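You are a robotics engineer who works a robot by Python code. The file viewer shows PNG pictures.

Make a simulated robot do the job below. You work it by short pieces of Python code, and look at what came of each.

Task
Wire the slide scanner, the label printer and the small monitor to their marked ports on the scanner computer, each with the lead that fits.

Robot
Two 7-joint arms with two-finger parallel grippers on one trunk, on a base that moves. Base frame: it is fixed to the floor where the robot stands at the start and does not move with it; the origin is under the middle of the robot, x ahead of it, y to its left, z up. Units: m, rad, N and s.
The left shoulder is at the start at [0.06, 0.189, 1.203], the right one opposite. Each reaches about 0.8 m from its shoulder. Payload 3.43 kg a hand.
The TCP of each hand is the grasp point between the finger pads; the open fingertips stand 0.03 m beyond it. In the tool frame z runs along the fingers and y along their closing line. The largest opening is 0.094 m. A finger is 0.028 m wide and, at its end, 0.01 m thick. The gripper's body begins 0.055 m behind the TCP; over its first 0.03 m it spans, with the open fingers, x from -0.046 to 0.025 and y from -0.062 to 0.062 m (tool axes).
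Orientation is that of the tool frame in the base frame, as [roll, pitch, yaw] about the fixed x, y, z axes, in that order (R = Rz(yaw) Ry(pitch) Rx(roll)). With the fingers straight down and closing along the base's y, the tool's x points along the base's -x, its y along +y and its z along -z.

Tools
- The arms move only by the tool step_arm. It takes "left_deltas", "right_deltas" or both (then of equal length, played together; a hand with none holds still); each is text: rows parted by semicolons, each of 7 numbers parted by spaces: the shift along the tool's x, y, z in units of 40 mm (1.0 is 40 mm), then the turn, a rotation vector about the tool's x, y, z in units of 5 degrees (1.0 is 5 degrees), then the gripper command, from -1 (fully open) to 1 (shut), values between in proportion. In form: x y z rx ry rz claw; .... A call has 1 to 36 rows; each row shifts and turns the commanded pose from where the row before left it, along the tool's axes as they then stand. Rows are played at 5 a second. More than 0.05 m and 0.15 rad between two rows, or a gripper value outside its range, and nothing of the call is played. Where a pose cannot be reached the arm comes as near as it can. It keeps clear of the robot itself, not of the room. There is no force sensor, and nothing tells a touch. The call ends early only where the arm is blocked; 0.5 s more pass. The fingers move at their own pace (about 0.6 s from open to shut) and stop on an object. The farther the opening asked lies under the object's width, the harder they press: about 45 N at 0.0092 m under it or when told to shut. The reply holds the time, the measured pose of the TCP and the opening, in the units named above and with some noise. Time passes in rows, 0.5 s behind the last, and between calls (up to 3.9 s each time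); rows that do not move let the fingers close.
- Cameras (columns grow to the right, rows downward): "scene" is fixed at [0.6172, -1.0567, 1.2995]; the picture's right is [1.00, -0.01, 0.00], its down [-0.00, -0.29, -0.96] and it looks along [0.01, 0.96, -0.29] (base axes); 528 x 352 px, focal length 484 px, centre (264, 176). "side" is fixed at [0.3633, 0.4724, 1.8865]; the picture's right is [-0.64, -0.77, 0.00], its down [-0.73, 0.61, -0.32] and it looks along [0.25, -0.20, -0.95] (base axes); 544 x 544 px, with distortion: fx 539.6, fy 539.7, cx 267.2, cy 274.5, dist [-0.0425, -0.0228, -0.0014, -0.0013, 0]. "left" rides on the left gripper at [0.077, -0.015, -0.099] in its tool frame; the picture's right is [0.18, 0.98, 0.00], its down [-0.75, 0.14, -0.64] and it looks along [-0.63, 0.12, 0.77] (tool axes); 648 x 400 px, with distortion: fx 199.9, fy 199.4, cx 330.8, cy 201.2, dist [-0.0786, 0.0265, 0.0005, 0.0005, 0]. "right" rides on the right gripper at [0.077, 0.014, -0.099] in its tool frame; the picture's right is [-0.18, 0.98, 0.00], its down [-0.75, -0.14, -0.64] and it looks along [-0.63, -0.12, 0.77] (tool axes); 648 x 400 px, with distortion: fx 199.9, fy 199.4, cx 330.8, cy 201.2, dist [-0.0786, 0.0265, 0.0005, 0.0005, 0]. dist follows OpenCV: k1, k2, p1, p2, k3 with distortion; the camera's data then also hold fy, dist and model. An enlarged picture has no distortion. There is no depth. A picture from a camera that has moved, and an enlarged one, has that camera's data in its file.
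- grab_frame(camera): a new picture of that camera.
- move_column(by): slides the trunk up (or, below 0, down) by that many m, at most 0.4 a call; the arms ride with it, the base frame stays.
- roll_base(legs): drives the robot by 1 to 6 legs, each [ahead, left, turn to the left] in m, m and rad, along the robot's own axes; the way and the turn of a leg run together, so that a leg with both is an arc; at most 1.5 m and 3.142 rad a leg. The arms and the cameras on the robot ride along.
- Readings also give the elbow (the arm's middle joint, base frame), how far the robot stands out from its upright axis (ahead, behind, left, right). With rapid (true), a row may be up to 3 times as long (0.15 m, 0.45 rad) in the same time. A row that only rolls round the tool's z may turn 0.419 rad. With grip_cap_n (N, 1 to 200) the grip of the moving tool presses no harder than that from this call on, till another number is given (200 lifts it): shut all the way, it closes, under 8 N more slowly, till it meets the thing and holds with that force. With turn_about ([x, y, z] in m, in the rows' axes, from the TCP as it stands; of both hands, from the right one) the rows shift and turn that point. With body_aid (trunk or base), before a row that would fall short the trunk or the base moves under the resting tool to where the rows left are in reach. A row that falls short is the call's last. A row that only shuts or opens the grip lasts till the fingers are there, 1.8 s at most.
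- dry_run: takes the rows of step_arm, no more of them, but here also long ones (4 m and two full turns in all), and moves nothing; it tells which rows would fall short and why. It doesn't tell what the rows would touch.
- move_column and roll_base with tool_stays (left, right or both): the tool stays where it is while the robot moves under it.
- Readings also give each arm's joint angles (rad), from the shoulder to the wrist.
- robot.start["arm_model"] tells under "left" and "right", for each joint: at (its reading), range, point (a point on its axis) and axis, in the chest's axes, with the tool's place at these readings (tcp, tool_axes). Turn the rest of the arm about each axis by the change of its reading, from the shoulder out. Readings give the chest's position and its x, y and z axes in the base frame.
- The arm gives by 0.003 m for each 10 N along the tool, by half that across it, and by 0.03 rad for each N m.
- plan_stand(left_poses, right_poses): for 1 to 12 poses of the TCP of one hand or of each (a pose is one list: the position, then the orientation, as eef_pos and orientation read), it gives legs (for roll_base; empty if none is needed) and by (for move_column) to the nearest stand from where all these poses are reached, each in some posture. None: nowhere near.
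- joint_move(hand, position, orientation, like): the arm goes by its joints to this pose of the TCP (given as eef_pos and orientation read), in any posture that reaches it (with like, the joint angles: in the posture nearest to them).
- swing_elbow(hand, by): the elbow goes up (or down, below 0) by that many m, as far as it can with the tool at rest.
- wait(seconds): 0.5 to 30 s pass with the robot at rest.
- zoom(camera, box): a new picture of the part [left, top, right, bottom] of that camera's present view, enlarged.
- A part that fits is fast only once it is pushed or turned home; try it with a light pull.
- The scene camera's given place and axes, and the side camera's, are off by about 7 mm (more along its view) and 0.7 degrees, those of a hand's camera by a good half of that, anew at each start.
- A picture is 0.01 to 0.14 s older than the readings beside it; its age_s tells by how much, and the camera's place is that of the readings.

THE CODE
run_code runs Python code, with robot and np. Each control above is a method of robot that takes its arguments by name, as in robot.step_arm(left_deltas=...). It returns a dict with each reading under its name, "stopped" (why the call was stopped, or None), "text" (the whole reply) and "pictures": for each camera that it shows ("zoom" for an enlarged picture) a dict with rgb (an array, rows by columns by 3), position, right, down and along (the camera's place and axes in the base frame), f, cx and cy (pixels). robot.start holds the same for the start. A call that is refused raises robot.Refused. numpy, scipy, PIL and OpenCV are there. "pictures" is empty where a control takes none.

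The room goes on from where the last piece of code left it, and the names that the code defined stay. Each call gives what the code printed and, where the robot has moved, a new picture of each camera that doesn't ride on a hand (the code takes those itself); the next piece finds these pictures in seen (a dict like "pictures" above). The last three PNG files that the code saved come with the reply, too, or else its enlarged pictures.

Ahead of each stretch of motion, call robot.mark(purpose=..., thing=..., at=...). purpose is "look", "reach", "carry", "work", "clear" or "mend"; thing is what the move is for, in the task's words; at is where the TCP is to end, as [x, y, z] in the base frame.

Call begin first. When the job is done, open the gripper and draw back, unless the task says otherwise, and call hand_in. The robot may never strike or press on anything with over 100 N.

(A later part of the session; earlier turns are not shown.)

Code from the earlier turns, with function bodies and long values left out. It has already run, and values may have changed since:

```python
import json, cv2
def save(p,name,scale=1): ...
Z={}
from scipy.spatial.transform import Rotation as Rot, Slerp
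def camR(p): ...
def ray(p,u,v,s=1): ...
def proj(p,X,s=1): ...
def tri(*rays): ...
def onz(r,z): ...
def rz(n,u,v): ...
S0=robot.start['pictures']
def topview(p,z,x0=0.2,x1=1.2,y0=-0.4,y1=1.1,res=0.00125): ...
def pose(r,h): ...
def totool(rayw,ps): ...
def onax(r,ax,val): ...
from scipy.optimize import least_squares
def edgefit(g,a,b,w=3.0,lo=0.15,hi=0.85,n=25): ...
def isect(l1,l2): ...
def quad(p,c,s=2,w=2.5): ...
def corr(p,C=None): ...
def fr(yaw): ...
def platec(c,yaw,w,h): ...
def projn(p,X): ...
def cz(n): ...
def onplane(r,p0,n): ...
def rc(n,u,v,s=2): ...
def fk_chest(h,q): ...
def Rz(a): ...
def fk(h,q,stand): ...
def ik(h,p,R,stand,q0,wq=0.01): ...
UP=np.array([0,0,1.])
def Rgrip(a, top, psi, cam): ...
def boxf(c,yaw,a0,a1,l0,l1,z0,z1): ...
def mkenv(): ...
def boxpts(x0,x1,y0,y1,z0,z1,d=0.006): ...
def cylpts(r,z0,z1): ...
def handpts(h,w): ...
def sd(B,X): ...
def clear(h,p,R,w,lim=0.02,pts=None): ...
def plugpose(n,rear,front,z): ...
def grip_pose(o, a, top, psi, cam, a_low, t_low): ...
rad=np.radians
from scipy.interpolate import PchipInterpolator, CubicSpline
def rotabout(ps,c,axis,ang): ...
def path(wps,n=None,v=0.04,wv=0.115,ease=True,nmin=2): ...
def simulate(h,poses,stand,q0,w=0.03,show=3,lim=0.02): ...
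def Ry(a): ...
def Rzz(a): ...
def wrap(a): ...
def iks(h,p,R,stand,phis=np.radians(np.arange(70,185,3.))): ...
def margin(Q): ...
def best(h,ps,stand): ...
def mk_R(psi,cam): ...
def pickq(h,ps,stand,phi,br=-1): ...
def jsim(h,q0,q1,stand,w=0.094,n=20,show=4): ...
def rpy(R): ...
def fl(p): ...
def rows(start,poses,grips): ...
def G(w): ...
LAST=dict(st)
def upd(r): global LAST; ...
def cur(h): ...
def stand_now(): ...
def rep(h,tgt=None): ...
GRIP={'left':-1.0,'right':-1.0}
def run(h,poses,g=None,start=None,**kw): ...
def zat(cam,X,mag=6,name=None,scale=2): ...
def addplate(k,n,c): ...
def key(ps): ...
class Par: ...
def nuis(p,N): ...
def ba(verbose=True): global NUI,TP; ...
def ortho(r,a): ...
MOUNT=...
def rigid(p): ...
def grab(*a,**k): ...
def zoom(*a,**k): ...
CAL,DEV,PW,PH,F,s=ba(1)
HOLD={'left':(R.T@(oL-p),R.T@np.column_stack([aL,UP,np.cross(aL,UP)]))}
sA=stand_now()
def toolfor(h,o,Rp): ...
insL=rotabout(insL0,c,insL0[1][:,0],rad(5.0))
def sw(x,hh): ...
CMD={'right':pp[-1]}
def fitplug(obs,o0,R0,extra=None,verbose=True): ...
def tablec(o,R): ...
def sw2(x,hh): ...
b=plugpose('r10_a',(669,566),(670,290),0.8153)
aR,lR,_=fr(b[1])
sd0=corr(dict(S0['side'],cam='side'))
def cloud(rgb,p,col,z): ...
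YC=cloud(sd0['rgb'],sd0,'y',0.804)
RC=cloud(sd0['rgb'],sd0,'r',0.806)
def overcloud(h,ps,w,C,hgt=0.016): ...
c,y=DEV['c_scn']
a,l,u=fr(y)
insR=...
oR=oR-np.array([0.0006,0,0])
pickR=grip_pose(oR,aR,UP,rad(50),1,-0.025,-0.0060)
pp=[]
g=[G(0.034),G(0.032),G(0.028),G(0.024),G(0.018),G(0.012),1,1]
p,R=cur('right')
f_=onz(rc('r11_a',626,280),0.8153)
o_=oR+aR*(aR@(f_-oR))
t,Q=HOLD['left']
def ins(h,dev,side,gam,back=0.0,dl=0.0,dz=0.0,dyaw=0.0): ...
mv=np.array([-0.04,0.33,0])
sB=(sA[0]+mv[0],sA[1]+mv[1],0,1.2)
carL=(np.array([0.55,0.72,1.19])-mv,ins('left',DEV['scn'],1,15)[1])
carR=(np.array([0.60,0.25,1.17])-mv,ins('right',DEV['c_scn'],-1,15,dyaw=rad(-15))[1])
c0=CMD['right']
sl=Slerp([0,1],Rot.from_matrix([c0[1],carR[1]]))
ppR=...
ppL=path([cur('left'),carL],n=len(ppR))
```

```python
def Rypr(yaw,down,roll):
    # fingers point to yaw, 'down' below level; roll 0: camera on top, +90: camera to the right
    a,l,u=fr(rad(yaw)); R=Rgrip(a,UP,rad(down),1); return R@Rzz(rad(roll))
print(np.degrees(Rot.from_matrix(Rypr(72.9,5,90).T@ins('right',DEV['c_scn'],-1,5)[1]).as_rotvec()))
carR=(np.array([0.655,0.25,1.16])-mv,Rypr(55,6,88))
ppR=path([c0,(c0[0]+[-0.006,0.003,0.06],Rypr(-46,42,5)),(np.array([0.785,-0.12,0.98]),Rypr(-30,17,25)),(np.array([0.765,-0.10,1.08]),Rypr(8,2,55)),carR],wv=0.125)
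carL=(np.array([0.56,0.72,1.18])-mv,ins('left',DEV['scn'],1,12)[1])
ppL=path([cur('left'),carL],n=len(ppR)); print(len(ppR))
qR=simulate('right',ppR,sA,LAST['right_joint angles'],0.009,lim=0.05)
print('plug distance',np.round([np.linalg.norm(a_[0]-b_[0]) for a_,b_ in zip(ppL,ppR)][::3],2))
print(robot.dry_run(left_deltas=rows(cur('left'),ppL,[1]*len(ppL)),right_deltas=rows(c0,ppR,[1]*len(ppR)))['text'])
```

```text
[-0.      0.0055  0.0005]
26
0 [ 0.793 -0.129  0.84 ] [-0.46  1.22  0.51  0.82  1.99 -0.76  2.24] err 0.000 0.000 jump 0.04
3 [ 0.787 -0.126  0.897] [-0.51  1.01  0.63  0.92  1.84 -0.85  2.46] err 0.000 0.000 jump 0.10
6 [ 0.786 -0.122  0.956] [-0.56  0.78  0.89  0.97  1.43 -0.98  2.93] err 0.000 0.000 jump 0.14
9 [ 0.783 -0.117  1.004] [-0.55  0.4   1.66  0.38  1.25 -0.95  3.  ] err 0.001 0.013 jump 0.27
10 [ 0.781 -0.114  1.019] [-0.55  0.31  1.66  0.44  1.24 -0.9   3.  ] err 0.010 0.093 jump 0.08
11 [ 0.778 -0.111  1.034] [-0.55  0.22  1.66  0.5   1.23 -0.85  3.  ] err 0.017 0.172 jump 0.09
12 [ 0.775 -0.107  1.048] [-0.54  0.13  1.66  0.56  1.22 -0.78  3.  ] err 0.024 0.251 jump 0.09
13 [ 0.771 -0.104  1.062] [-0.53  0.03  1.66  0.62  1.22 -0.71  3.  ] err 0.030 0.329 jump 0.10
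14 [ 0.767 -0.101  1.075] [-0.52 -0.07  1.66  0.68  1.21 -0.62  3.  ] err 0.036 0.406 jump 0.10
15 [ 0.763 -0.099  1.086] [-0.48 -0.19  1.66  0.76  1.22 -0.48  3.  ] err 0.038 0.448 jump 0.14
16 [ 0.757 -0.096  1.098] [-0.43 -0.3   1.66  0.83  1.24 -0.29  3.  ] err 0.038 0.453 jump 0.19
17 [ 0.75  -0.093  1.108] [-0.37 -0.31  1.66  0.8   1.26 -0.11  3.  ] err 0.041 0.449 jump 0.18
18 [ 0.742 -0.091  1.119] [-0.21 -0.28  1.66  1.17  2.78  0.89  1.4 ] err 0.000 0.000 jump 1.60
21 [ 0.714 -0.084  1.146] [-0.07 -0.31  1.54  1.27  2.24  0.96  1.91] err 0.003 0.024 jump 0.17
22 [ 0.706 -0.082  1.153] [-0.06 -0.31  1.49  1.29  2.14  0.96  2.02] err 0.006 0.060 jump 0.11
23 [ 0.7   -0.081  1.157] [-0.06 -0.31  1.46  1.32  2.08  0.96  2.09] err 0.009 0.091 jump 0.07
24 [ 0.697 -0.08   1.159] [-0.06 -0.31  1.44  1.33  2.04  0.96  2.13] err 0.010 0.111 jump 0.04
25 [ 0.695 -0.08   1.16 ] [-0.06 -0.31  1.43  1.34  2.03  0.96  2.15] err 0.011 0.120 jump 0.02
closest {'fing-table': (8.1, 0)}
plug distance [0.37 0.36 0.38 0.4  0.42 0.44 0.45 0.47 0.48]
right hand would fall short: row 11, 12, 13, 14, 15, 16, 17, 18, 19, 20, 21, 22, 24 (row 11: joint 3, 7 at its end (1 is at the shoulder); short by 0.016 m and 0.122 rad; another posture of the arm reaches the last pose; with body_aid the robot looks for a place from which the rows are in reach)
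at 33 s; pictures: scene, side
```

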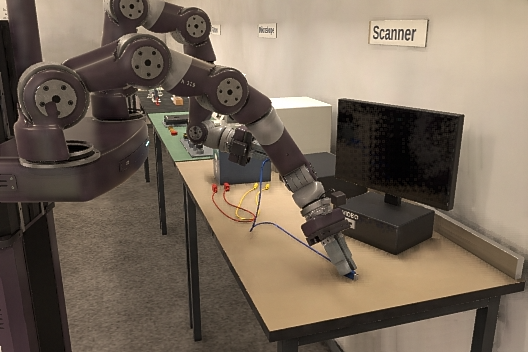

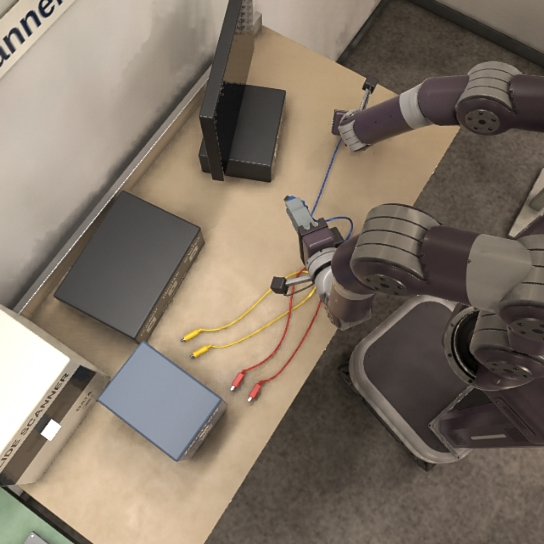

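```python
def smooth(n,e=0.15):
    tt=np.linspace(0,1,401); vel=np.clip(np.minimum(tt,1-tt)/e,0.2,1); cum=np.r_[0,np.cumsum((vel[1:]+vel[:-1])/2)]
    return np.interp(np.arange(1,n+1)/n,tt,cum/cum[-1])
def ypath(keys,n,e=0.15):
    # keys: (t, position, yaw, down, roll)
    T=[k[0] for k in keys]; f=PchipInterpolator(T,[np.r_[k[1],k[2:]] for k in keys])
    return [(v[:3],Rypr(*v[3:])) for v in f(smooth(n,e))]
def maxstep(start,pp):
    q=[start]+list(pp); return max(np.linalg.norm(a[0]-b[0]) for a,b in zip(q,q[1:])),max(Rot.from_matrix(a[1].T@b[1]).magnitude() for a,b in zip(q,q[1:]))
y0=np.degrees(b[1]); endR=np.array([0.66,0.255,1.12])-mv
ppR=ypath([(0,c0[0],y0,50,0),(0.13,c0[0]+[-0.012,0.005,0.085],y0+2,58,-14),(0.4,np.array([0.745,-0.10,1.02]),-40,66,-85),(1,endR,-25,62,-215)],33,0.08)
ppL=path([cur('left'),carL],n=len(ppR)); print(maxstep(c0,ppR))
qR=simulate('right',ppR,sA,LAST['right_joint angles'],0.009,lim=0.05)
print('plug distance',np.round([np.linalg.norm(a_[0]-b_[0]) for a_,b_ in zip(ppL,ppR)][::3],2))
print(robot.dry_run(left_deltas=rows(cur('left'),ppL,[1]*len(ppL)),right_deltas=rows(c0,ppR,[1]*len(ppR)))['text'])
pp2=ypath([(0,endR+mv,-25,62,-215),(0.35,np.array([0.655,0.28,1.12]),-8,42,-255),(0.7,np.array([0.64,0.31,1.12]),25,16,-270),(1,np.array([0.62,0.33,1.12]),60,8,-270)],24)
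print(maxstep((endR+mv,ppR[-1][1]),pp2)); q=simulate('right',pp2,sB,qR,0.009,lim=0.05)
q=simulate('right',path([pp2[-1],ins('right',DEV['c_scn'],-1,5,0.014)]),sB,q,0.009,lim=0.03)
```

```text
(np.float64(0.021714106858001455), 0.18558101583078268)
0 [ 0.793 -0.129  0.84 ] [-0.46  1.21  0.49  0.83  2.02 -0.74  2.2 ] err 0.000 0.000 jump 0.03
3 [ 0.786 -0.127  0.897] [-0.44  1.    0.48  1.04  2.14 -0.68  1.92] err 0.000 0.000 jump 0.13
6 [ 0.774 -0.12   0.946] [-0.43  0.86  0.41  1.22  2.27 -0.65  1.47] err 0.000 0.000 jump 0.17
9 [ 0.76  -0.11   0.986] [-0.44  0.77  0.33  1.36  2.4  -0.64  0.85] err 0.000 0.000 jump 0.22
12 [ 0.747 -0.101  1.016] [-0.45  0.71  0.26  1.46  2.48 -0.65  0.26] err 0.000 0.000 jump 0.18
15 [ 0.737 -0.095  1.04 ] [-0.47  0.65  0.22  1.53  2.5  -0.66 -0.2 ] err 0.000 0.000 jump 0.15
18 [ 0.728 -0.089  1.063] [-0.49  0.6   0.18  1.59  2.51 -0.67 -0.64] err 0.000 0.000 jump 0.15
21 [ 0.719 -0.084  1.083] [-0.51  0.56  0.14  1.64  2.52 -0.68 -1.07] err 0.000 0.000 jump 0.14
24 [ 0.712 -0.08   1.1  ] [-0.52  0.52  0.12  1.69  2.52 -0.69 -1.47] err 0.000 0.000 jump 0.13
27 [ 0.705 -0.077  1.112] [-0.54  0.49  0.1   1.73  2.5  -0.68 -1.83] err 0.000 0.000 jump 0.12
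30 [ 0.701 -0.075  1.119] [-0.55  0.47  0.08  1.78  2.46 -0.66 -2.15] err 0.000 0.000 jump 0.09
32 [ 0.7   -0.075  1.12 ] [-0.56  0.46  0.08  1.79  2.44 -0.65 -2.23] err 0.000 0.000 jump 0.02
closest {'fing-table': (8.0, 0)}
plug distance [0.37 0.35 0.36 0.36 0.37 0.39 0.41 0.42 0.44 0.46 0.48]
every row is in reach
(np.float64(0.004945736572320229), 0.14961464761044493)
0 [0.66  0.256 1.12 ] [-0.56  0.46  0.08  1.79  2.42 -0.65 -2.24] err 0.000 0.000 jump 0.02
3 [0.659 0.262 1.12 ] [-0.6   0.43  0.11  1.84  2.22 -0.61 -2.32] err 0.000 0.000 jump 0.10
6 [0.657 0.273 1.12 ] [-0.65  0.37  0.2   1.91  1.81 -0.57 -2.29] err 0.000 0.000 jump 0.15
9 [0.654 0.284 1.12 ] [-0.68  0.28  0.37  1.95  1.27 -0.6  -2.05] err 0.000 0.000 jump 0.19
12 [0.648 0.297 1.12 ] [-0.67  0.19  0.57  2.    0.66 -0.8  -1.76] err 0.000 0.000 jump 0.20
15 [0.64 0.31 1.12] [-0.56  0.18  0.7   2.02  0.15 -1.05 -1.61] err 0.000 0.000 jump 0.16
18 [0.632 0.32  1.12 ] [-0.4   0.22  0.74  1.99 -0.32 -1.2  -1.51] err 0.000 0.000 jump 0.16
21 [0.622 0.328 1.12 ] [-0.27  0.29  0.72  1.92 -0.75 -1.27 -1.43] err 0.000 0.000 jump 0.11
23 [0.62 0.33 1.12] [-0.24  0.31  0.71  1.9  -0.84 -1.28 -1.4 ] err 0.000 0.000 jump 0.03
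closest {}
0 [0.621 0.334 1.112] [-0.25  0.34  0.72  1.87 -0.84 -1.29 -1.41] err 0.000 0.000 jump 0.03
3 [0.636 0.373 1.028] [-0.32  0.68  0.73  1.59 -0.82 -1.35 -1.47] err 0.000 0.000 jump 0.12
6 [0.652 0.416 0.936] [-0.39  1.08  0.64  1.24 -0.83 -1.34 -1.43] err 0.000 0.000 jump 0.14
9 [0.667 0.455 0.852] [-0.44  1.53  0.43  0.84 -0.88 -1.26 -1.31] err 0.000 0.000 jump 0.14
10 [0.669 0.459 0.844] [-0.45  1.59  0.4   0.8  -0.88 -1.25 -1.29] err 0.000 0.000 jump 0.05
closest {'fing-computer': (16.4, 10), 'body-table': (3.0, 10), 'wrist-table': (16.0, 10), 'cam-table': (18.3, 10), 'wj-table': (9.9, 10), 'arm-table': (11.8, 10), 'fing-table': (24.4, 10), 'cam-computer': (29.0, 10)}
at 33 s; pictures: scene, side
```

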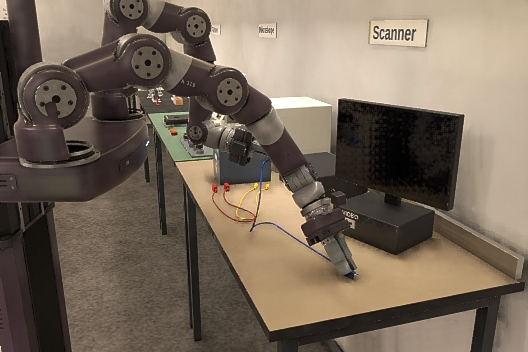

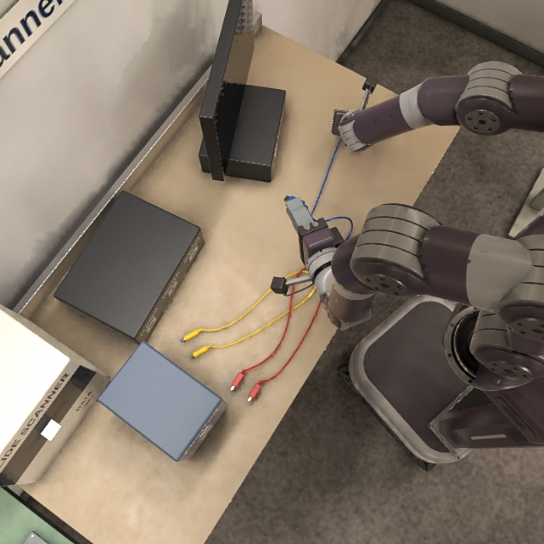

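```python
def retime(start,dense,v=0.04,wv=0.135,n=None,e=0.12):
    q=[start]+list(dense); Ps=np.array([a[0] for a in q]); Rs=Rot.from_matrix(np.array([a[1] for a in q]))
    cst=np.maximum(np.linalg.norm(np.diff(Ps,axis=0),axis=1)/v,(Rs[:-1].inv()*Rs[1:]).magnitude()/wv)+1e-6
    T=np.r_[0,np.cumsum(cst)]
    if n is None: n=int(np.ceil(T[-1]/(1-0.96*e)))
    t=np.clip(smooth(n,e)*T[-1],0,T[-1]); sl=Slerp(T,Rs)
    return list(zip(np.array([np.interp(t,T,Ps[:,i]) for i in range(3)]).T,sl(t).as_matrix()))
def run2(pl_,pr_,gl=None,gr=None,sl=None,sr=None,**kw):
    sl=CMD.get('left') or cur('left') if sl is None else sl; sr=CMD.get('right') or cur('right') if sr is None else sr
    def gg(g,h,n): g=GRIP[h] if g is None else g; return list(g) if hasattr(g,'__len__') else [g]*n
    gl=gg(gl,'left',len(pl_)); gr=gg(gr,'right',len(pr_))
    r=upd(robot.step_arm(left_deltas=rows(sl,pl_,gl),right_deltas=rows(sr,pr_,gr),**kw)); GRIP['left']=gl[-1]; GRIP['right']=gr[-1]
    CMD['left']=pl_[-1]; CMD['right']=pr_[-1]; rep('left',pl_[-1]); rep('right',pr_[-1]); return r
dense=ypath([(0,c0[0],y0,50,0),(0.13,c0[0]+[-0.012,0.005,0.085],y0+2,58,-14),(0.4,np.array([0.745,-0.10,1.02]),-40,66,-85),(1,endR,-25,62,-215)],200,0.01)
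ppR=retime(c0,dense,v=0.03,wv=0.142,e=0.08); print(len(ppR),maxstep(c0,ppR))
ppL=path([cur('left'),carL],n=len(ppR))
robot.mark(purpose='carry',thing='blue lead',at=fl(carL[0]+mv))
r=run2(ppL,ppR,sl=cur('left'))
zoom('scene',[215,30,395,260],'sc_12')
```

```text
33 (np.float64(0.029148491795535865), 0.13991205622094885)
left p=[0.5974 0.3903 1.1819] w=0.0086 q=[ 1.17  0.07  0.87  1.57 -1.61 -1.34 -0.93] err mm [-2.6  0.3  1.9] deg [-0.09 -0.11  0.46] | stand [ 0.2111 -0.0573 -0.002   1.2017] t 39.9 stopped None
right p=[ 0.7006 -0.0761  1.121 ] w=0.0089 q=[-0.55  0.46  0.09  1.78  2.44 -0.65 -2.24] err mm [ 0.6 -1.1  1. ] deg [0.01 0.05 0.09] | stand [ 0.2111 -0.0573 -0.002   1.2017] t 39.9 stopped None
at 40 s; pictures: scene, side, sc_12.png
```

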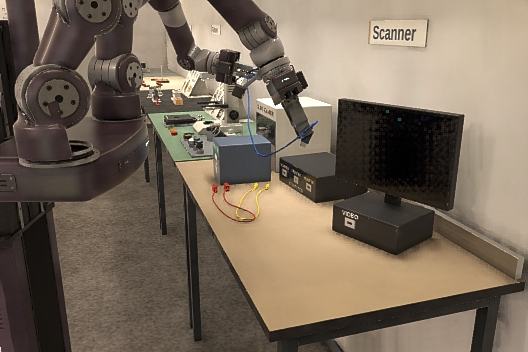

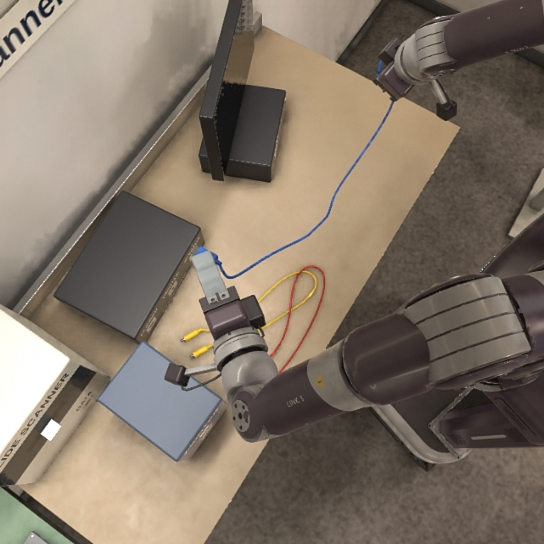

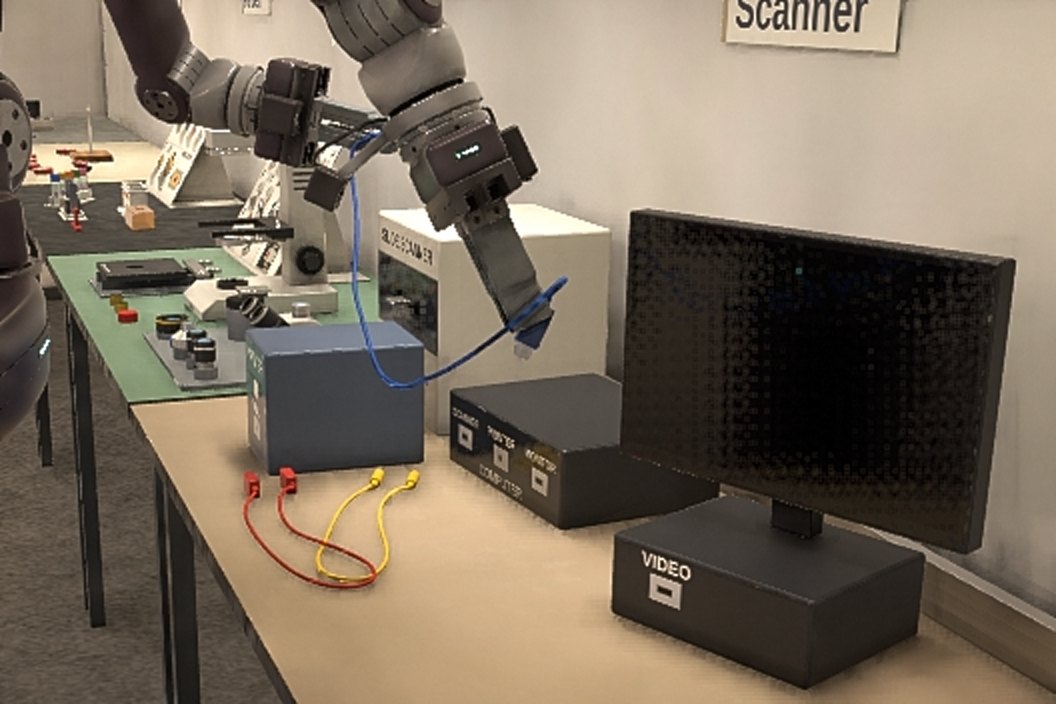

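```python
p,R=cur('right')
zat('scene',p+[0,0,-0.01],7,'sc_12b'); zat('side',p+[0,0.01,0],7,'sd_12b'); zoom('right',[190,40,490,300],'r12')
```

```text
at 40 s; pictures: sc_12b.png, sd_12b.png, r12.png
```

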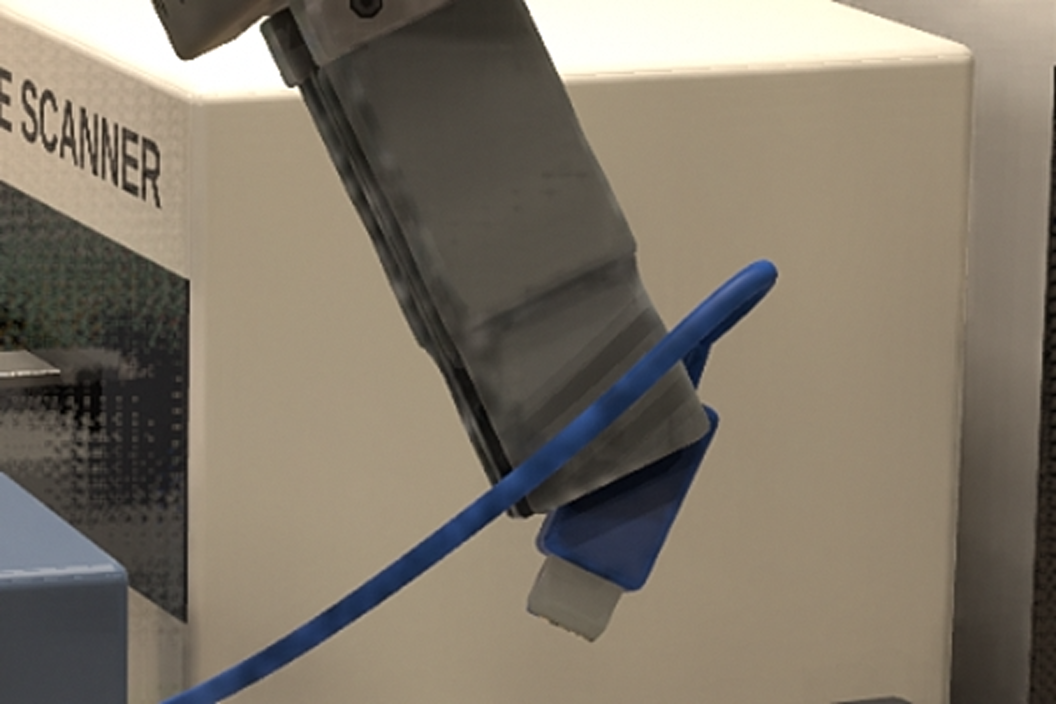

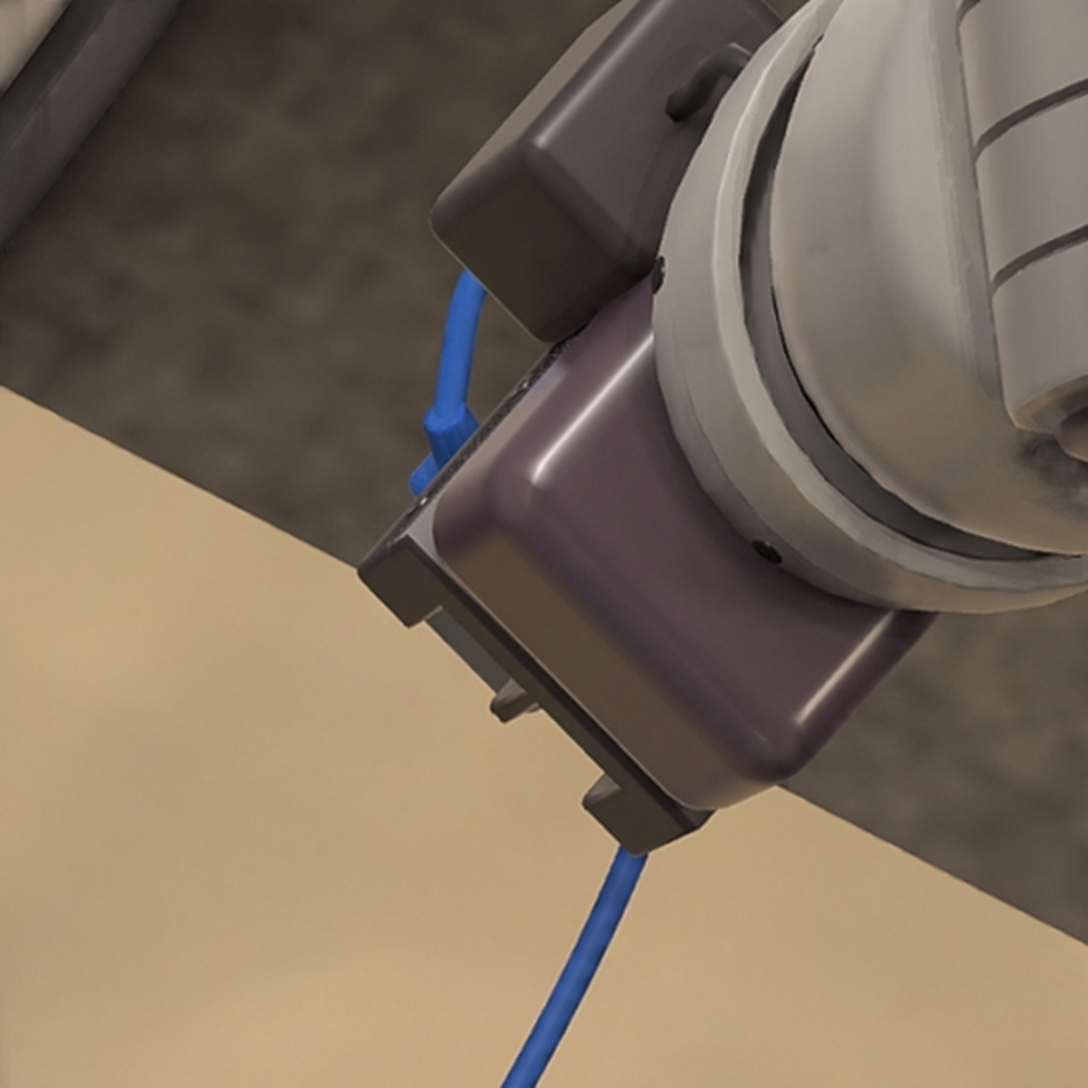

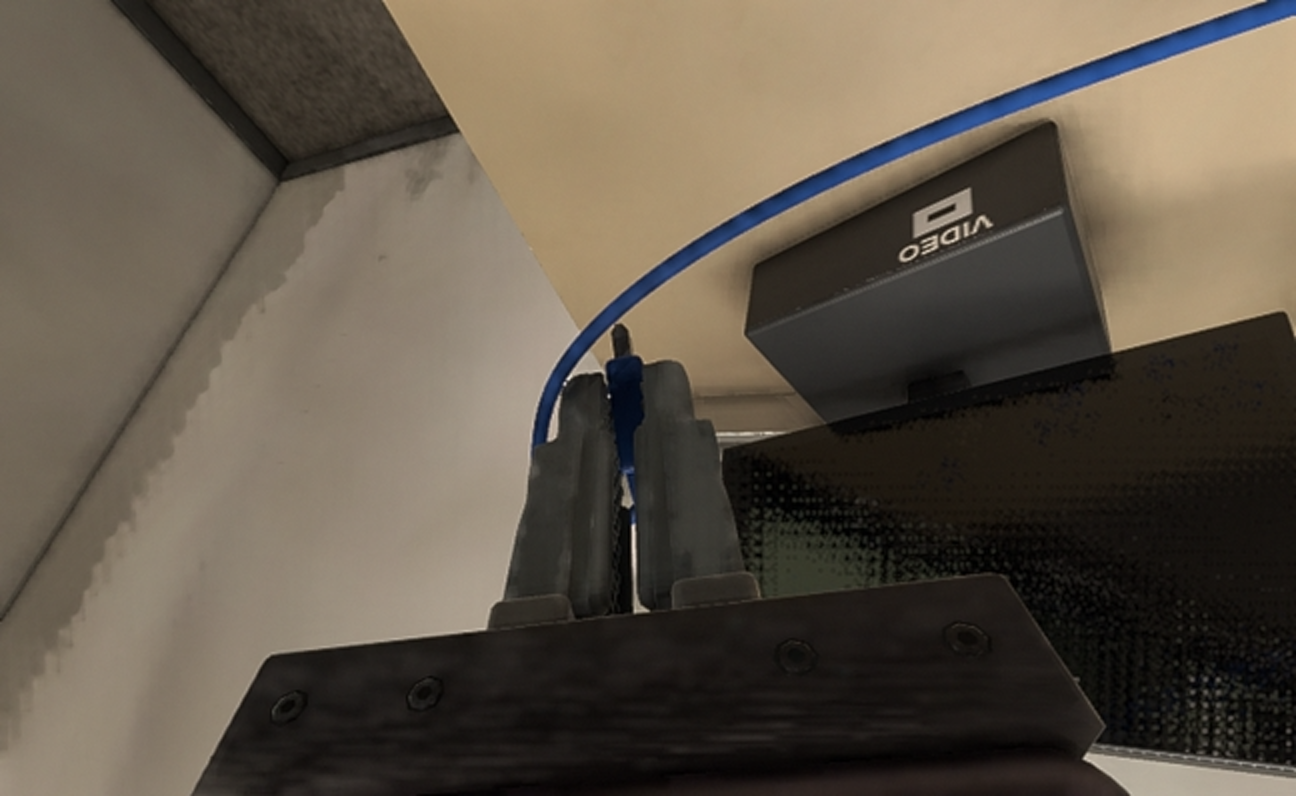

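```python
pts=[tri(rc('sc_12',395,386),ray(corr(dict(seen['side'],cam='side')),u,v)) for u,v in [(328,216),(318,228),(305,238),(333,200)]]; print(pts)
s0=stand_now()
robot.mark(purpose='carry',thing='blue lead',at=fl(carL[0]+mv))
r=upd(robot.roll_base(legs=[[-0.04,0.33,0]]))
def rebase(s0,s1):
    B=Rzz(s1[2]-s0[2])
    for h in CMD: p,R=CMD[h]; CMD[h]=(np.r_[s1[:2],0]+B@(p-np.r_[s0[:2],0]),B@R)
rebase(s0,stand_now()); rep('left',CMD['left']); rep('right',CMD['right'])
grab('left','L13')
```

```text
[(array([0.6164, 0.1326, 0.9935]), [0.0057, 0.0057]), (array([0.6146, 0.1595, 0.986 ]), [0.0078, 0.0078]), (array([0.6159, 0.1883, 0.9788]), [0.0067, 0.0067]), (array([0.6238, 0.1079, 1.002 ]), [0.002, 0.002])]
left p=[0.5595 0.7138 1.1841] w=0.0086 q=[ 1.16  0.07  0.87  1.57 -1.61 -1.34 -0.94] err mm [ 2.6 -4.4  4.1] deg [ 0.07 -0.16 -0.  ] | stand [0.1698 0.2693 0.002  1.2019] t 42.2 stopped None
right p=[0.6617 0.2499 1.1203] w=0.0089 q=[-0.55  0.46  0.09  1.78  2.44 -0.66 -2.24] err mm [ 2.9 -3.7  0.3] deg [ 0.01  0.05 -0.37] | stand [0.1698 0.2693 0.002  1.2019] t 42.2 stopped None
at 42 s; pictures: scene, side, L13.png
```

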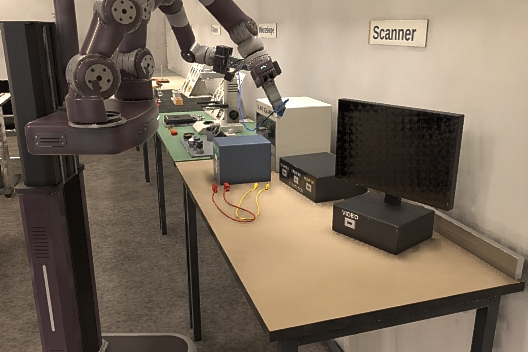

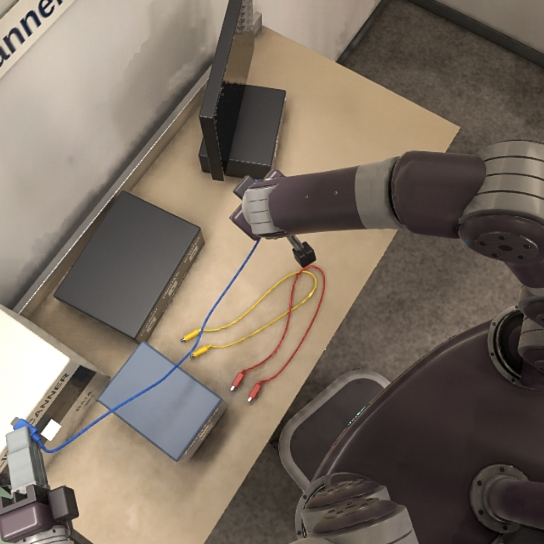

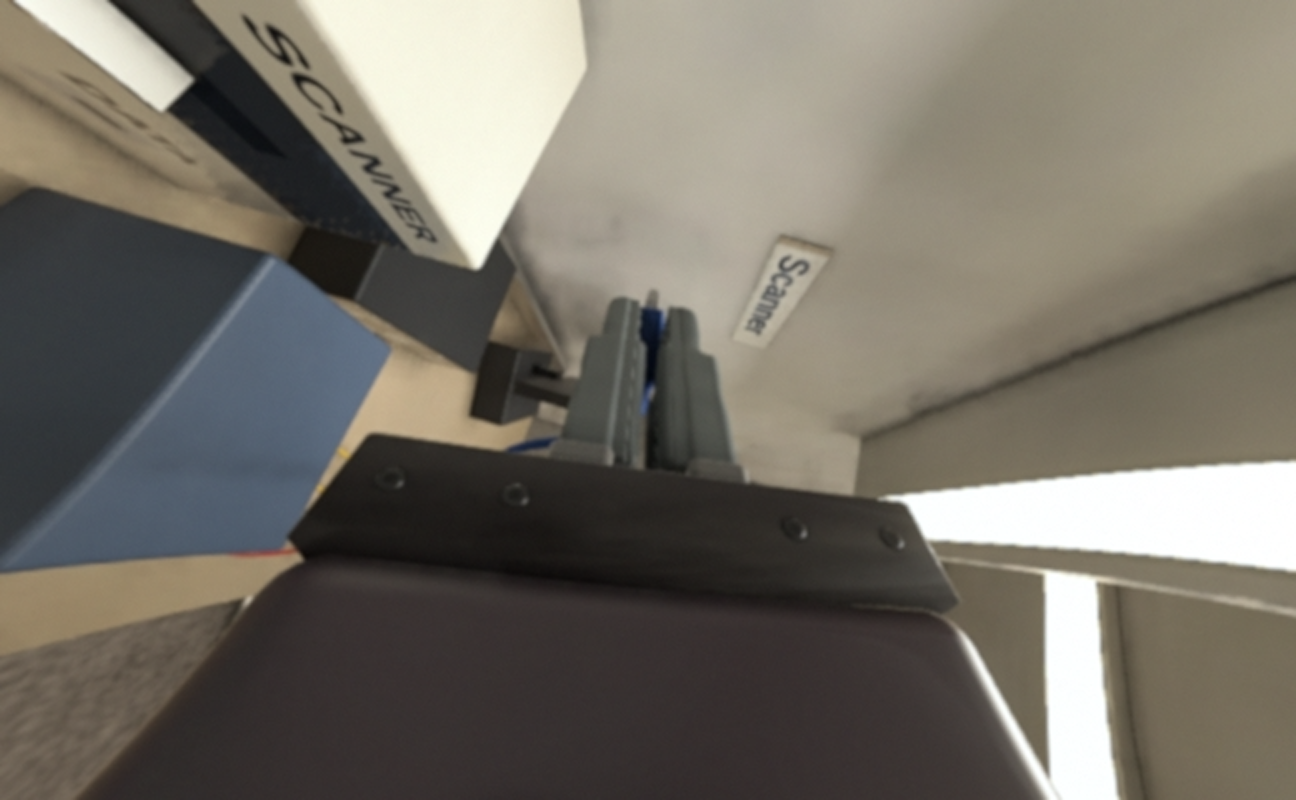

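```python
CMD={'left':cur('left'),'right':cur('right')}; sB=stand_now()
ENV=mkenv()
preI=ins('left',DEV['scn'],1,6.0,back=0.024,dz=0.006,dl=0.002)
midI=ins('left',DEV['scn'],1,10.0,back=0.062,dz=0.10,dl=0.012)
ppL=path([CMD['left'],midI,preI],v=0.03)
n=len(ppL); print(n)
R_=CMD['right']
ppR=ypath([(0,R_[0],-25,62,-215),(0.5,np.array([0.63,0.36,1.13]),-12,69,-216),(1,np.array([0.605,0.41,1.13]),-2,70,-222)],n)
qL=simulate('left',ppL,sB,LAST['left_joint angles'],0.009,lim=0.03); qR=simulate('right',ppR,sB,LAST['right_joint angles'],0.009,lim=0.03)
print(maxstep(CMD['left'],ppL),maxstep(R_,ppR))
print(robot.dry_run(left_deltas=rows(CMD['left'],ppL,[1]*n),right_deltas=rows(R_,ppR,[1]*n))['text'])
```

```text
15
0 [0.559 0.713 1.178] [ 1.16  0.07  0.89  1.58 -1.6  -1.34 -0.96] err 0.000 0.000 jump 0.02
3 [0.557 0.701 1.108] [ 1.15  0.21  1.    1.53 -1.55 -1.34 -1.15] err 0.000 0.000 jump 0.08
6 [0.556 0.692 1.026] [ 1.14  0.44  1.09  1.38 -1.5  -1.36 -1.34] err 0.000 0.000 jump 0.09
9 [0.556 0.689 0.945] [ 1.14  0.74  1.1   1.17 -1.47 -1.38 -1.44] err 0.000 0.000 jump 0.11
12 [0.584 0.69  0.87 ] [ 1.07  1.14  0.98  0.89 -1.4  -1.43 -1.43] err 0.000 0.000 jump 0.13
14 [0.594 0.691 0.851] [ 1.04  1.25  0.92  0.8  -1.37 -1.43 -1.41] err 0.000 0.000 jump 0.03
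closest {'fing-printer': (18.0, 14), 'fing-scanner': (26.1, 14), 'body-table': (10.8, 14), 'wj-table': (20.3, 14), 'arm-table': (22.2, 14), 'wrist-table': (24.7, 14), 'cam-table': (25.8, 14)}
0 [0.66  0.256 1.121] [-0.56  0.46  0.09  1.77  2.46 -0.66 -2.25] err 0.000 0.000 jump 0.01
3 [0.646 0.309 1.126] [-0.64  0.51  0.05  1.7   2.61 -0.72 -2.41] err 0.000 0.000 jump 0.06
6 [0.632 0.354 1.13 ] [-0.72  0.56  0.02  1.62  2.71 -0.77 -2.53] err 0.000 0.000 jump 0.03
9 [0.62  0.385 1.13 ] [-0.78  0.59  0.01  1.59  2.74 -0.78 -2.62] err 0.000 0.000 jump 0.03
12 [0.608 0.406 1.13 ] [-0.82  0.6  -0.    1.57  2.76 -0.78 -2.73] err 0.000 0.000 jump 0.04
14 [0.605 0.41  1.13 ] [-0.83  0.6  -0.    1.57  2.76 -0.78 -2.77] err 0.000 0.000 jump 0.01
closest {}
(np.float64(0.028467131898750872), 0.018534049911982136) (np.float64(0.020744291574238977), 0.04590452134613526)
every row is in reach
at 42 s; pictures: scene, side
```

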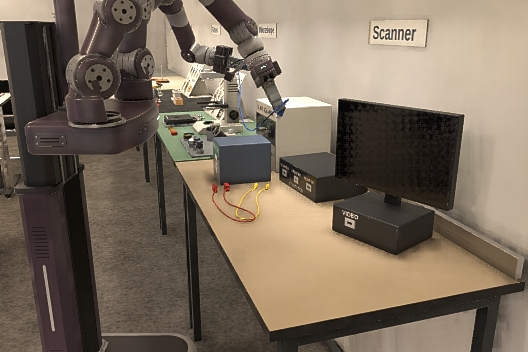

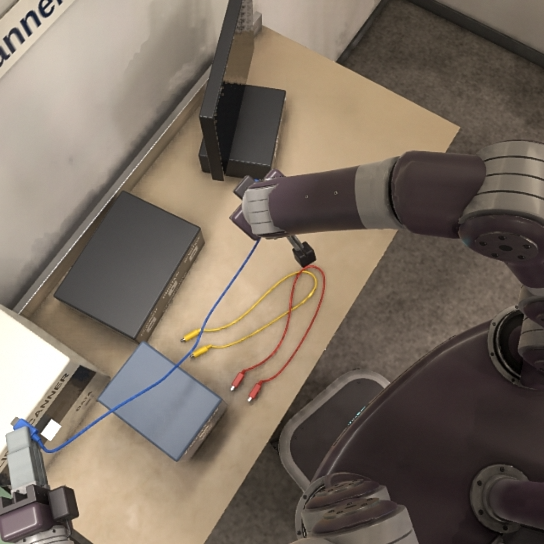

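```python
robot.mark(purpose='carry',thing='blue lead, plug into the slide scanner',at=fl(ins('left',DEV['scn'],1,5)[0]))
r=run2(ppL,ppR)
c=DEV['scn'][0]; a,l,u=fr(DEV['scn'][1])
zat('left',c-a*0.008,4.5,'l14'); zat('side',c-a*0.03,7,'sd_14'); grab('left','L14')
```

```text
left p=[0.5937 0.6935 0.8495] w=0.0086 q=[ 1.05  1.25  0.93  0.8  -1.38 -1.43 -1.4 ] err mm [-0.7  2.7 -1.3] deg [-0.19  0.15 -0.12] | stand [0.1697 0.2691 0.002  1.2006] t 45.6 stopped None
right p=[0.6059 0.4111 1.1304] w=0.0089 q=[-0.83  0.59  0.    1.56  2.77 -0.78 -2.77] err mm [0.9 1.1 0.4] deg [ 0.06  0.21 -0.1 ] | stand [0.1697 0.2691 0.002  1.2006] t 45.6 stopped None
at 46 s; pictures: scene, side, l14.png, sd_14.png, L14.png
```

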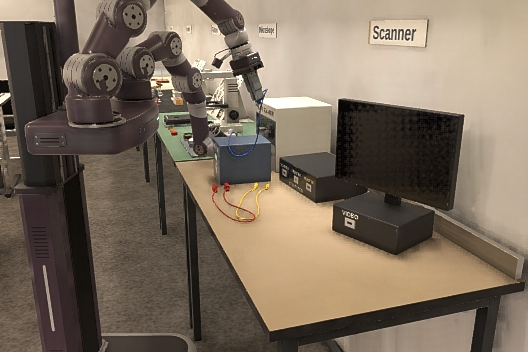

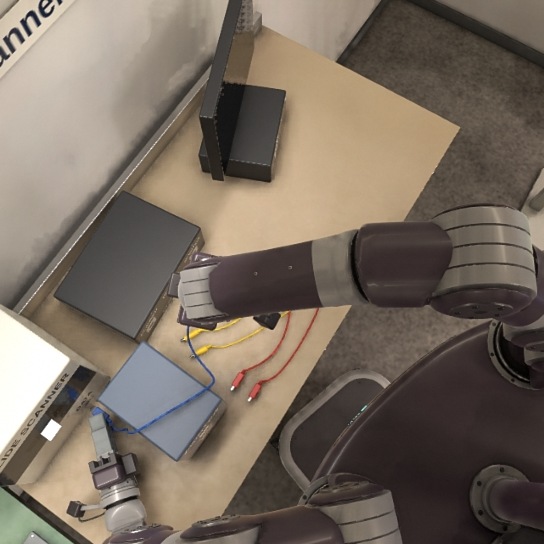

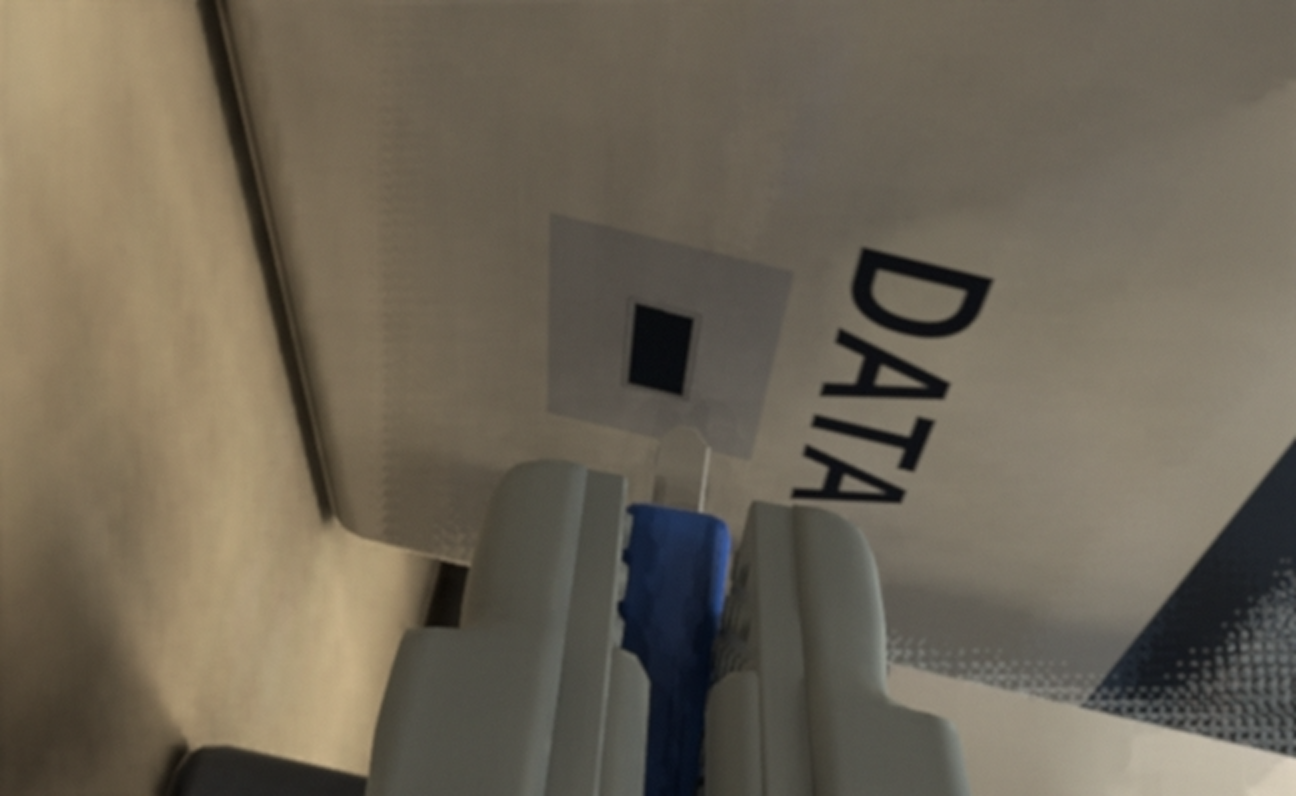

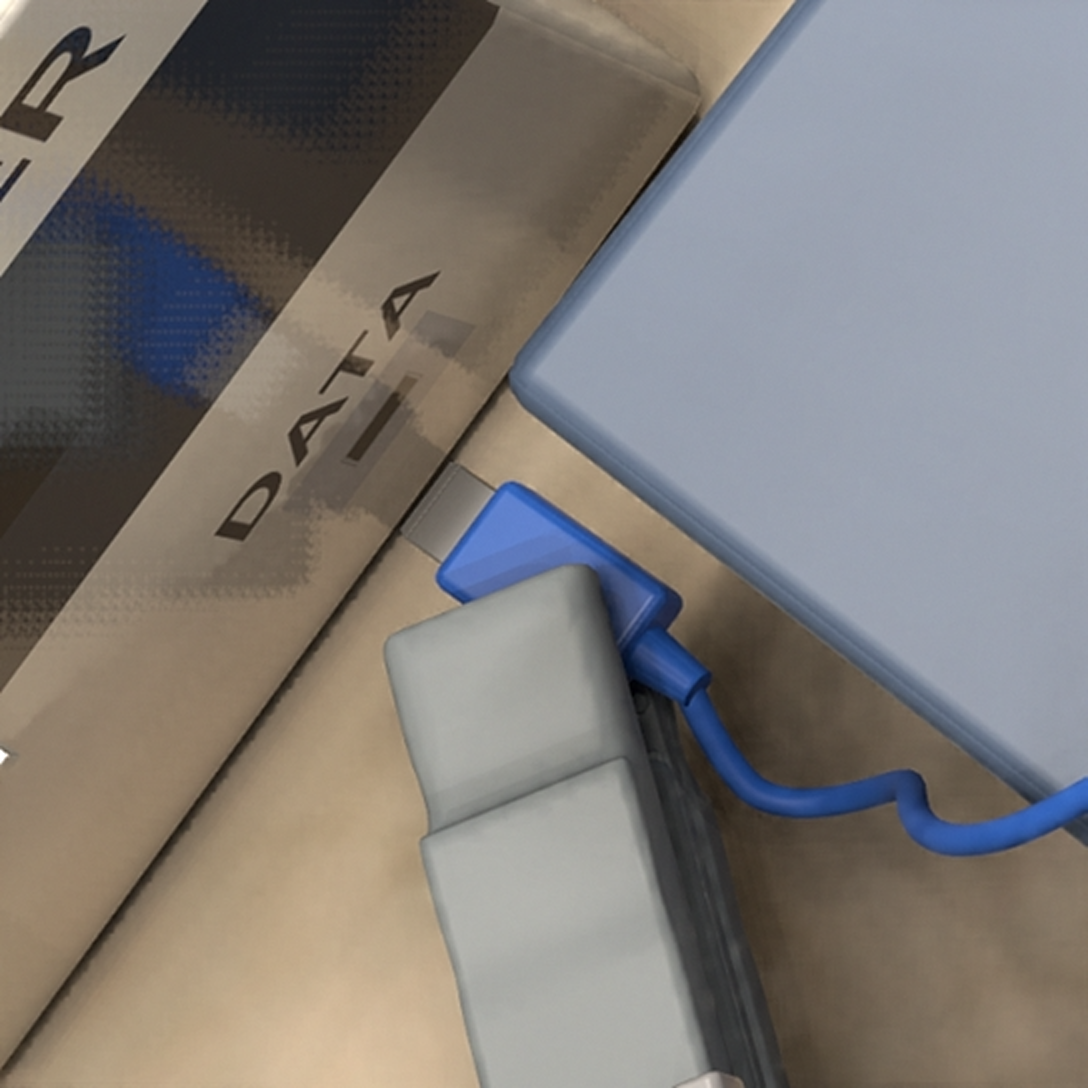

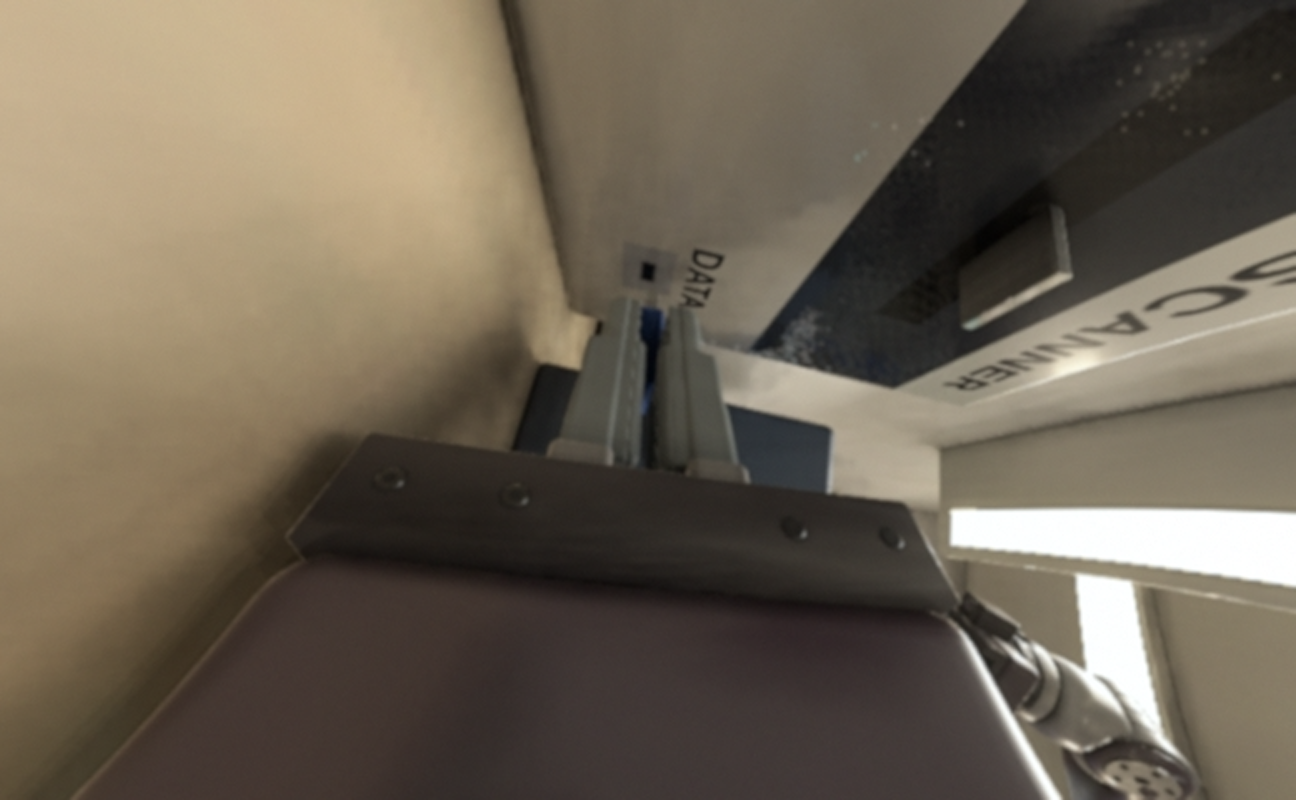

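```python
PD={'b':dict(W=8,T=4.5,w=6,t=2.25,L=9,ch=1.3,sw=6.65,stt=2.8),'r':dict(W=10,T=5.5,w=7,t=2.25,L=9,ch=1.3,sw=7.65,stt=2.8)}
def plugedges(k):
    d=PD[k]; E=[]
    def ring(x,w,t): return [(x,w,t),(x,-w,t),(x,-w,-t),(x,w,-t)]
    for A,B in ((ring(0,d['w'],d['t']),ring(d['L']-d['ch'],d['w'],d['t'])),(ring(d['L']-d['ch'],d['w'],d['t']),ring(d['L'],d['w']-d['ch'],d['t']-d['ch'])),(ring(-30,d['W'],d['T']),ring(0,d['W'],d['T']))):
        for i in range(4): E+=[(A[i],A[(i+1)%4]),(B[i],B[(i+1)%4]),(A[i],B[i])]
    return np.array(E)/1000
def overlay(n,p,segs,name,crop=None,s=2):
    im=cv2.resize(Z[n]['rgb'],None,fx=s,fy=s,interpolation=cv2.INTER_CUBIC).copy()
    im=np.clip((im/255.)**0.7*255,0,255).astype(np.uint8)
    for col,E in segs:
        for A,B in E:
            a_,b_=(proj(p,A,s)-0.5)*16,(proj(p,B,s)-0.5)*16; cv2.line(im,tuple(int(v) for v in a_),tuple(int(v) for v in b_),col,1,cv2.LINE_AA,4)
    if crop is not None:
        u,v=proj(p,crop,s).astype(int); r_=int(130*s); im=np.pad(im,((r_,r_),(r_,r_),(0,0)))[v:v+2*r_,u:u+2*r_]
    return im
def align(h,dev,kind,plate,ppts,views,name='ov.png',holdsig=(0.001,0.02)):
    """plate: [(pic, port-frame point mm (l,u), pixel)], ppts: [(pic, plug point mm, pixel)]; returns tool pose, plug pose"""
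    c,y=dev; a,l,u=fr(y); p0,R0=cur(h); t0,Q0=HOLD[h]; m,A=MOUNT[h]
    def st_(x):
        R=Rot.from_rotvec(x[3:6]).as_matrix()@R0; p=p0+x[:3]
        t=t0+x[6:9]; Q=Rot.from_rotvec(x[9:12]).as_matrix()@Q0; return p,R,t,Q
    def cam(n,p,R):
        q=dict(Z[n])
        if q['cam']==h: q['position']=p+R@m; q['right'],q['down'],q['along']=A@R.T
        return corr(q)
    fixed=sorted({n for n in views if Z[n]['cam']!=h})
    def res(x):
        p,R,t,Q=st_(x); r=[]; C={n:cam(n,p,R) for n in views}; off={n:x[12+2*i:14+2*i] for i,n in enumerate(fixed)}
        for n,(dl,du),uv in plate: r+=list((proj(C[n],c+l*dl/1000+u*du/1000,2)+off.get(n,0)-uv)/1.5)
        for n,pt,uv in ppts: r+=list((proj(C[n],p+R@(t+Q@np.array(pt)/1000),2)+off.get(n,0)-uv)/2.0)
        return np.r_[r,x[:3]/0.003,x[3:6]/0.004,x[6:9]/np.array([holdsig[0],0.0005,holdsig[0]]),x[9:12]/np.array([0.006,holdsig[1],0.006]),x[12:]/4]
    s=least_squares(res,np.zeros(12+2*len(fixed)),loss='soft_l1',x_scale=np.r_[[.001]*3,[.005]*3,[.001]*3,[.01]*3,[3]*(2*len(fixed))])
    p,R,t,Q=st_(s.x); o=p+R@t; Rp=R@Q; M=np.array([a,l,u]); nr=2*(len(plate)+len(ppts))
    print('res',np.round(s.fun[:nr],1)); print('tool shift mm',np.round(s.x[:3]*1000,1),'hold shift',np.round(s.x[6:9]*1000,1),np.round(np.degrees(s.x[9:12]),1),'pix off',np.round(s.x[12:],1))
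    ax=M@Rp[:,0]; L=PD[kind]['L'] if kind in PD else 9
    print('front (a,l,u) mm',np.round(M@(o-c)*1000,2),'tip',np.round(M@(o+Rp[:,0]*L/1000-c)*1000,2),'yaw %.1f pitch %.1f roll %.1f'%(np.degrees(np.arctan2(ax[1],ax[0])),np.degrees(np.arcsin(ax[2])),np.degrees(np.arcsin((M@Rp[:,1])[2]))))
    ims=[]
    for i,n in enumerate(views):
        P4=platec(c,y,PW,PH); E=[(P4[j],P4[(j+1)%4]) for j in range(4)]; segs=[((0,255,0),E)]
        if kind in PD:
            S4=platec(c,y,PD[kind]['sw']/500,PD[kind]['stt']/500); E+=[(S4[j],S4[(j+1)%4]) for j in range(4)]
            segs.append(((255,0,255),[(o+Rp@e[0],o+Rp@e[1]) for e in plugedges(kind)]))
        q=cam(n,p,R)
        if n in fixed: j=fixed.index(n); q['cx']+=s.x[12+2*j]/2; q['cy']+=s.x[13+2*j]/2
        ims.append(overlay(n,q,segs,None,(o+c)/2,3))
    save(np.hstack(ims),name)
    return (p,R),(o,Rp),(t,Q)
CO=[(16.05,11.1),(-16.05,11.1),(-16.05,-11.1),(16.05,-11.1)]
def pq(n,c4,refine=True):
    q=quad(Z[n],c4)*2 if refine else np.array(c4,float)
    if refine: print('refined',np.round(q-np.array(c4),1).ravel())
    return [(n,CO[i],q[i]) for i in range(4)]
plate=pq('l14',[(794,272),(751,459),(547,412),(551,211)],False)+[('l14',(6.65,2.8),(694,319)),('l14',(-6.65,2.8),(684,395)),('l14',(-6.65,-2.8),(628,383)),('l14',(6.65,-2.8),(636,303))]
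ppts=[('l14',(0,6,2.25),(706,513)),('l14',(0,6,-2.25),(654,506)),('l14',(7.7,6,2.25),(710,448)),('l14',(9,4.7,0),(687,428)),
('sd_14',(7.7,-6,2.25),(457,465)),('sd_14',(0,-6,2.25),(496,488)),('sd_14',(7.7,6,2.25),(407,536)),('sd_14',(0,6,2.25),(444,563)),('sd_14',(-0.4,-7.6,4),(509,482)),('sd_14',(-0.4,7.6,4),(436,578)),('sd_14',(-40,0,0),(700,691))]
TP_,PP_,H_=align('left',DEV['scn'],'b',plate,ppts,['l14','sd_14'])
```

```text
res [ 0.8  0.8 -0.1  1.5  0.1  0.6 -0.4  1.9  0.3 -2.7 -1.1 -0.6  0.2 -1.2  0.  -1.4 -1.4  1.2 -0.6  0.1  1.4 -4.8  0.3  0.3  0.8 -1.5  2.4  2.  -2.1  0.2  0.5
  1.9 -1.5 -0.3 -0.4 -0.9 -0.3 -0.2]
tool shift mm [0.8 0.7 0.5] hold shift [-0.2  0.2  0.6] [ 0.   0.1 -0. ] pix off [ 3.9 -0.3]
front (a,l,u) mm [-22.59   4.68   5.26] tip [-13.62   4.71   4.46] yaw 0.2 pitch -5.1 roll 3.4
at 46 s; pictures: ov.png
```

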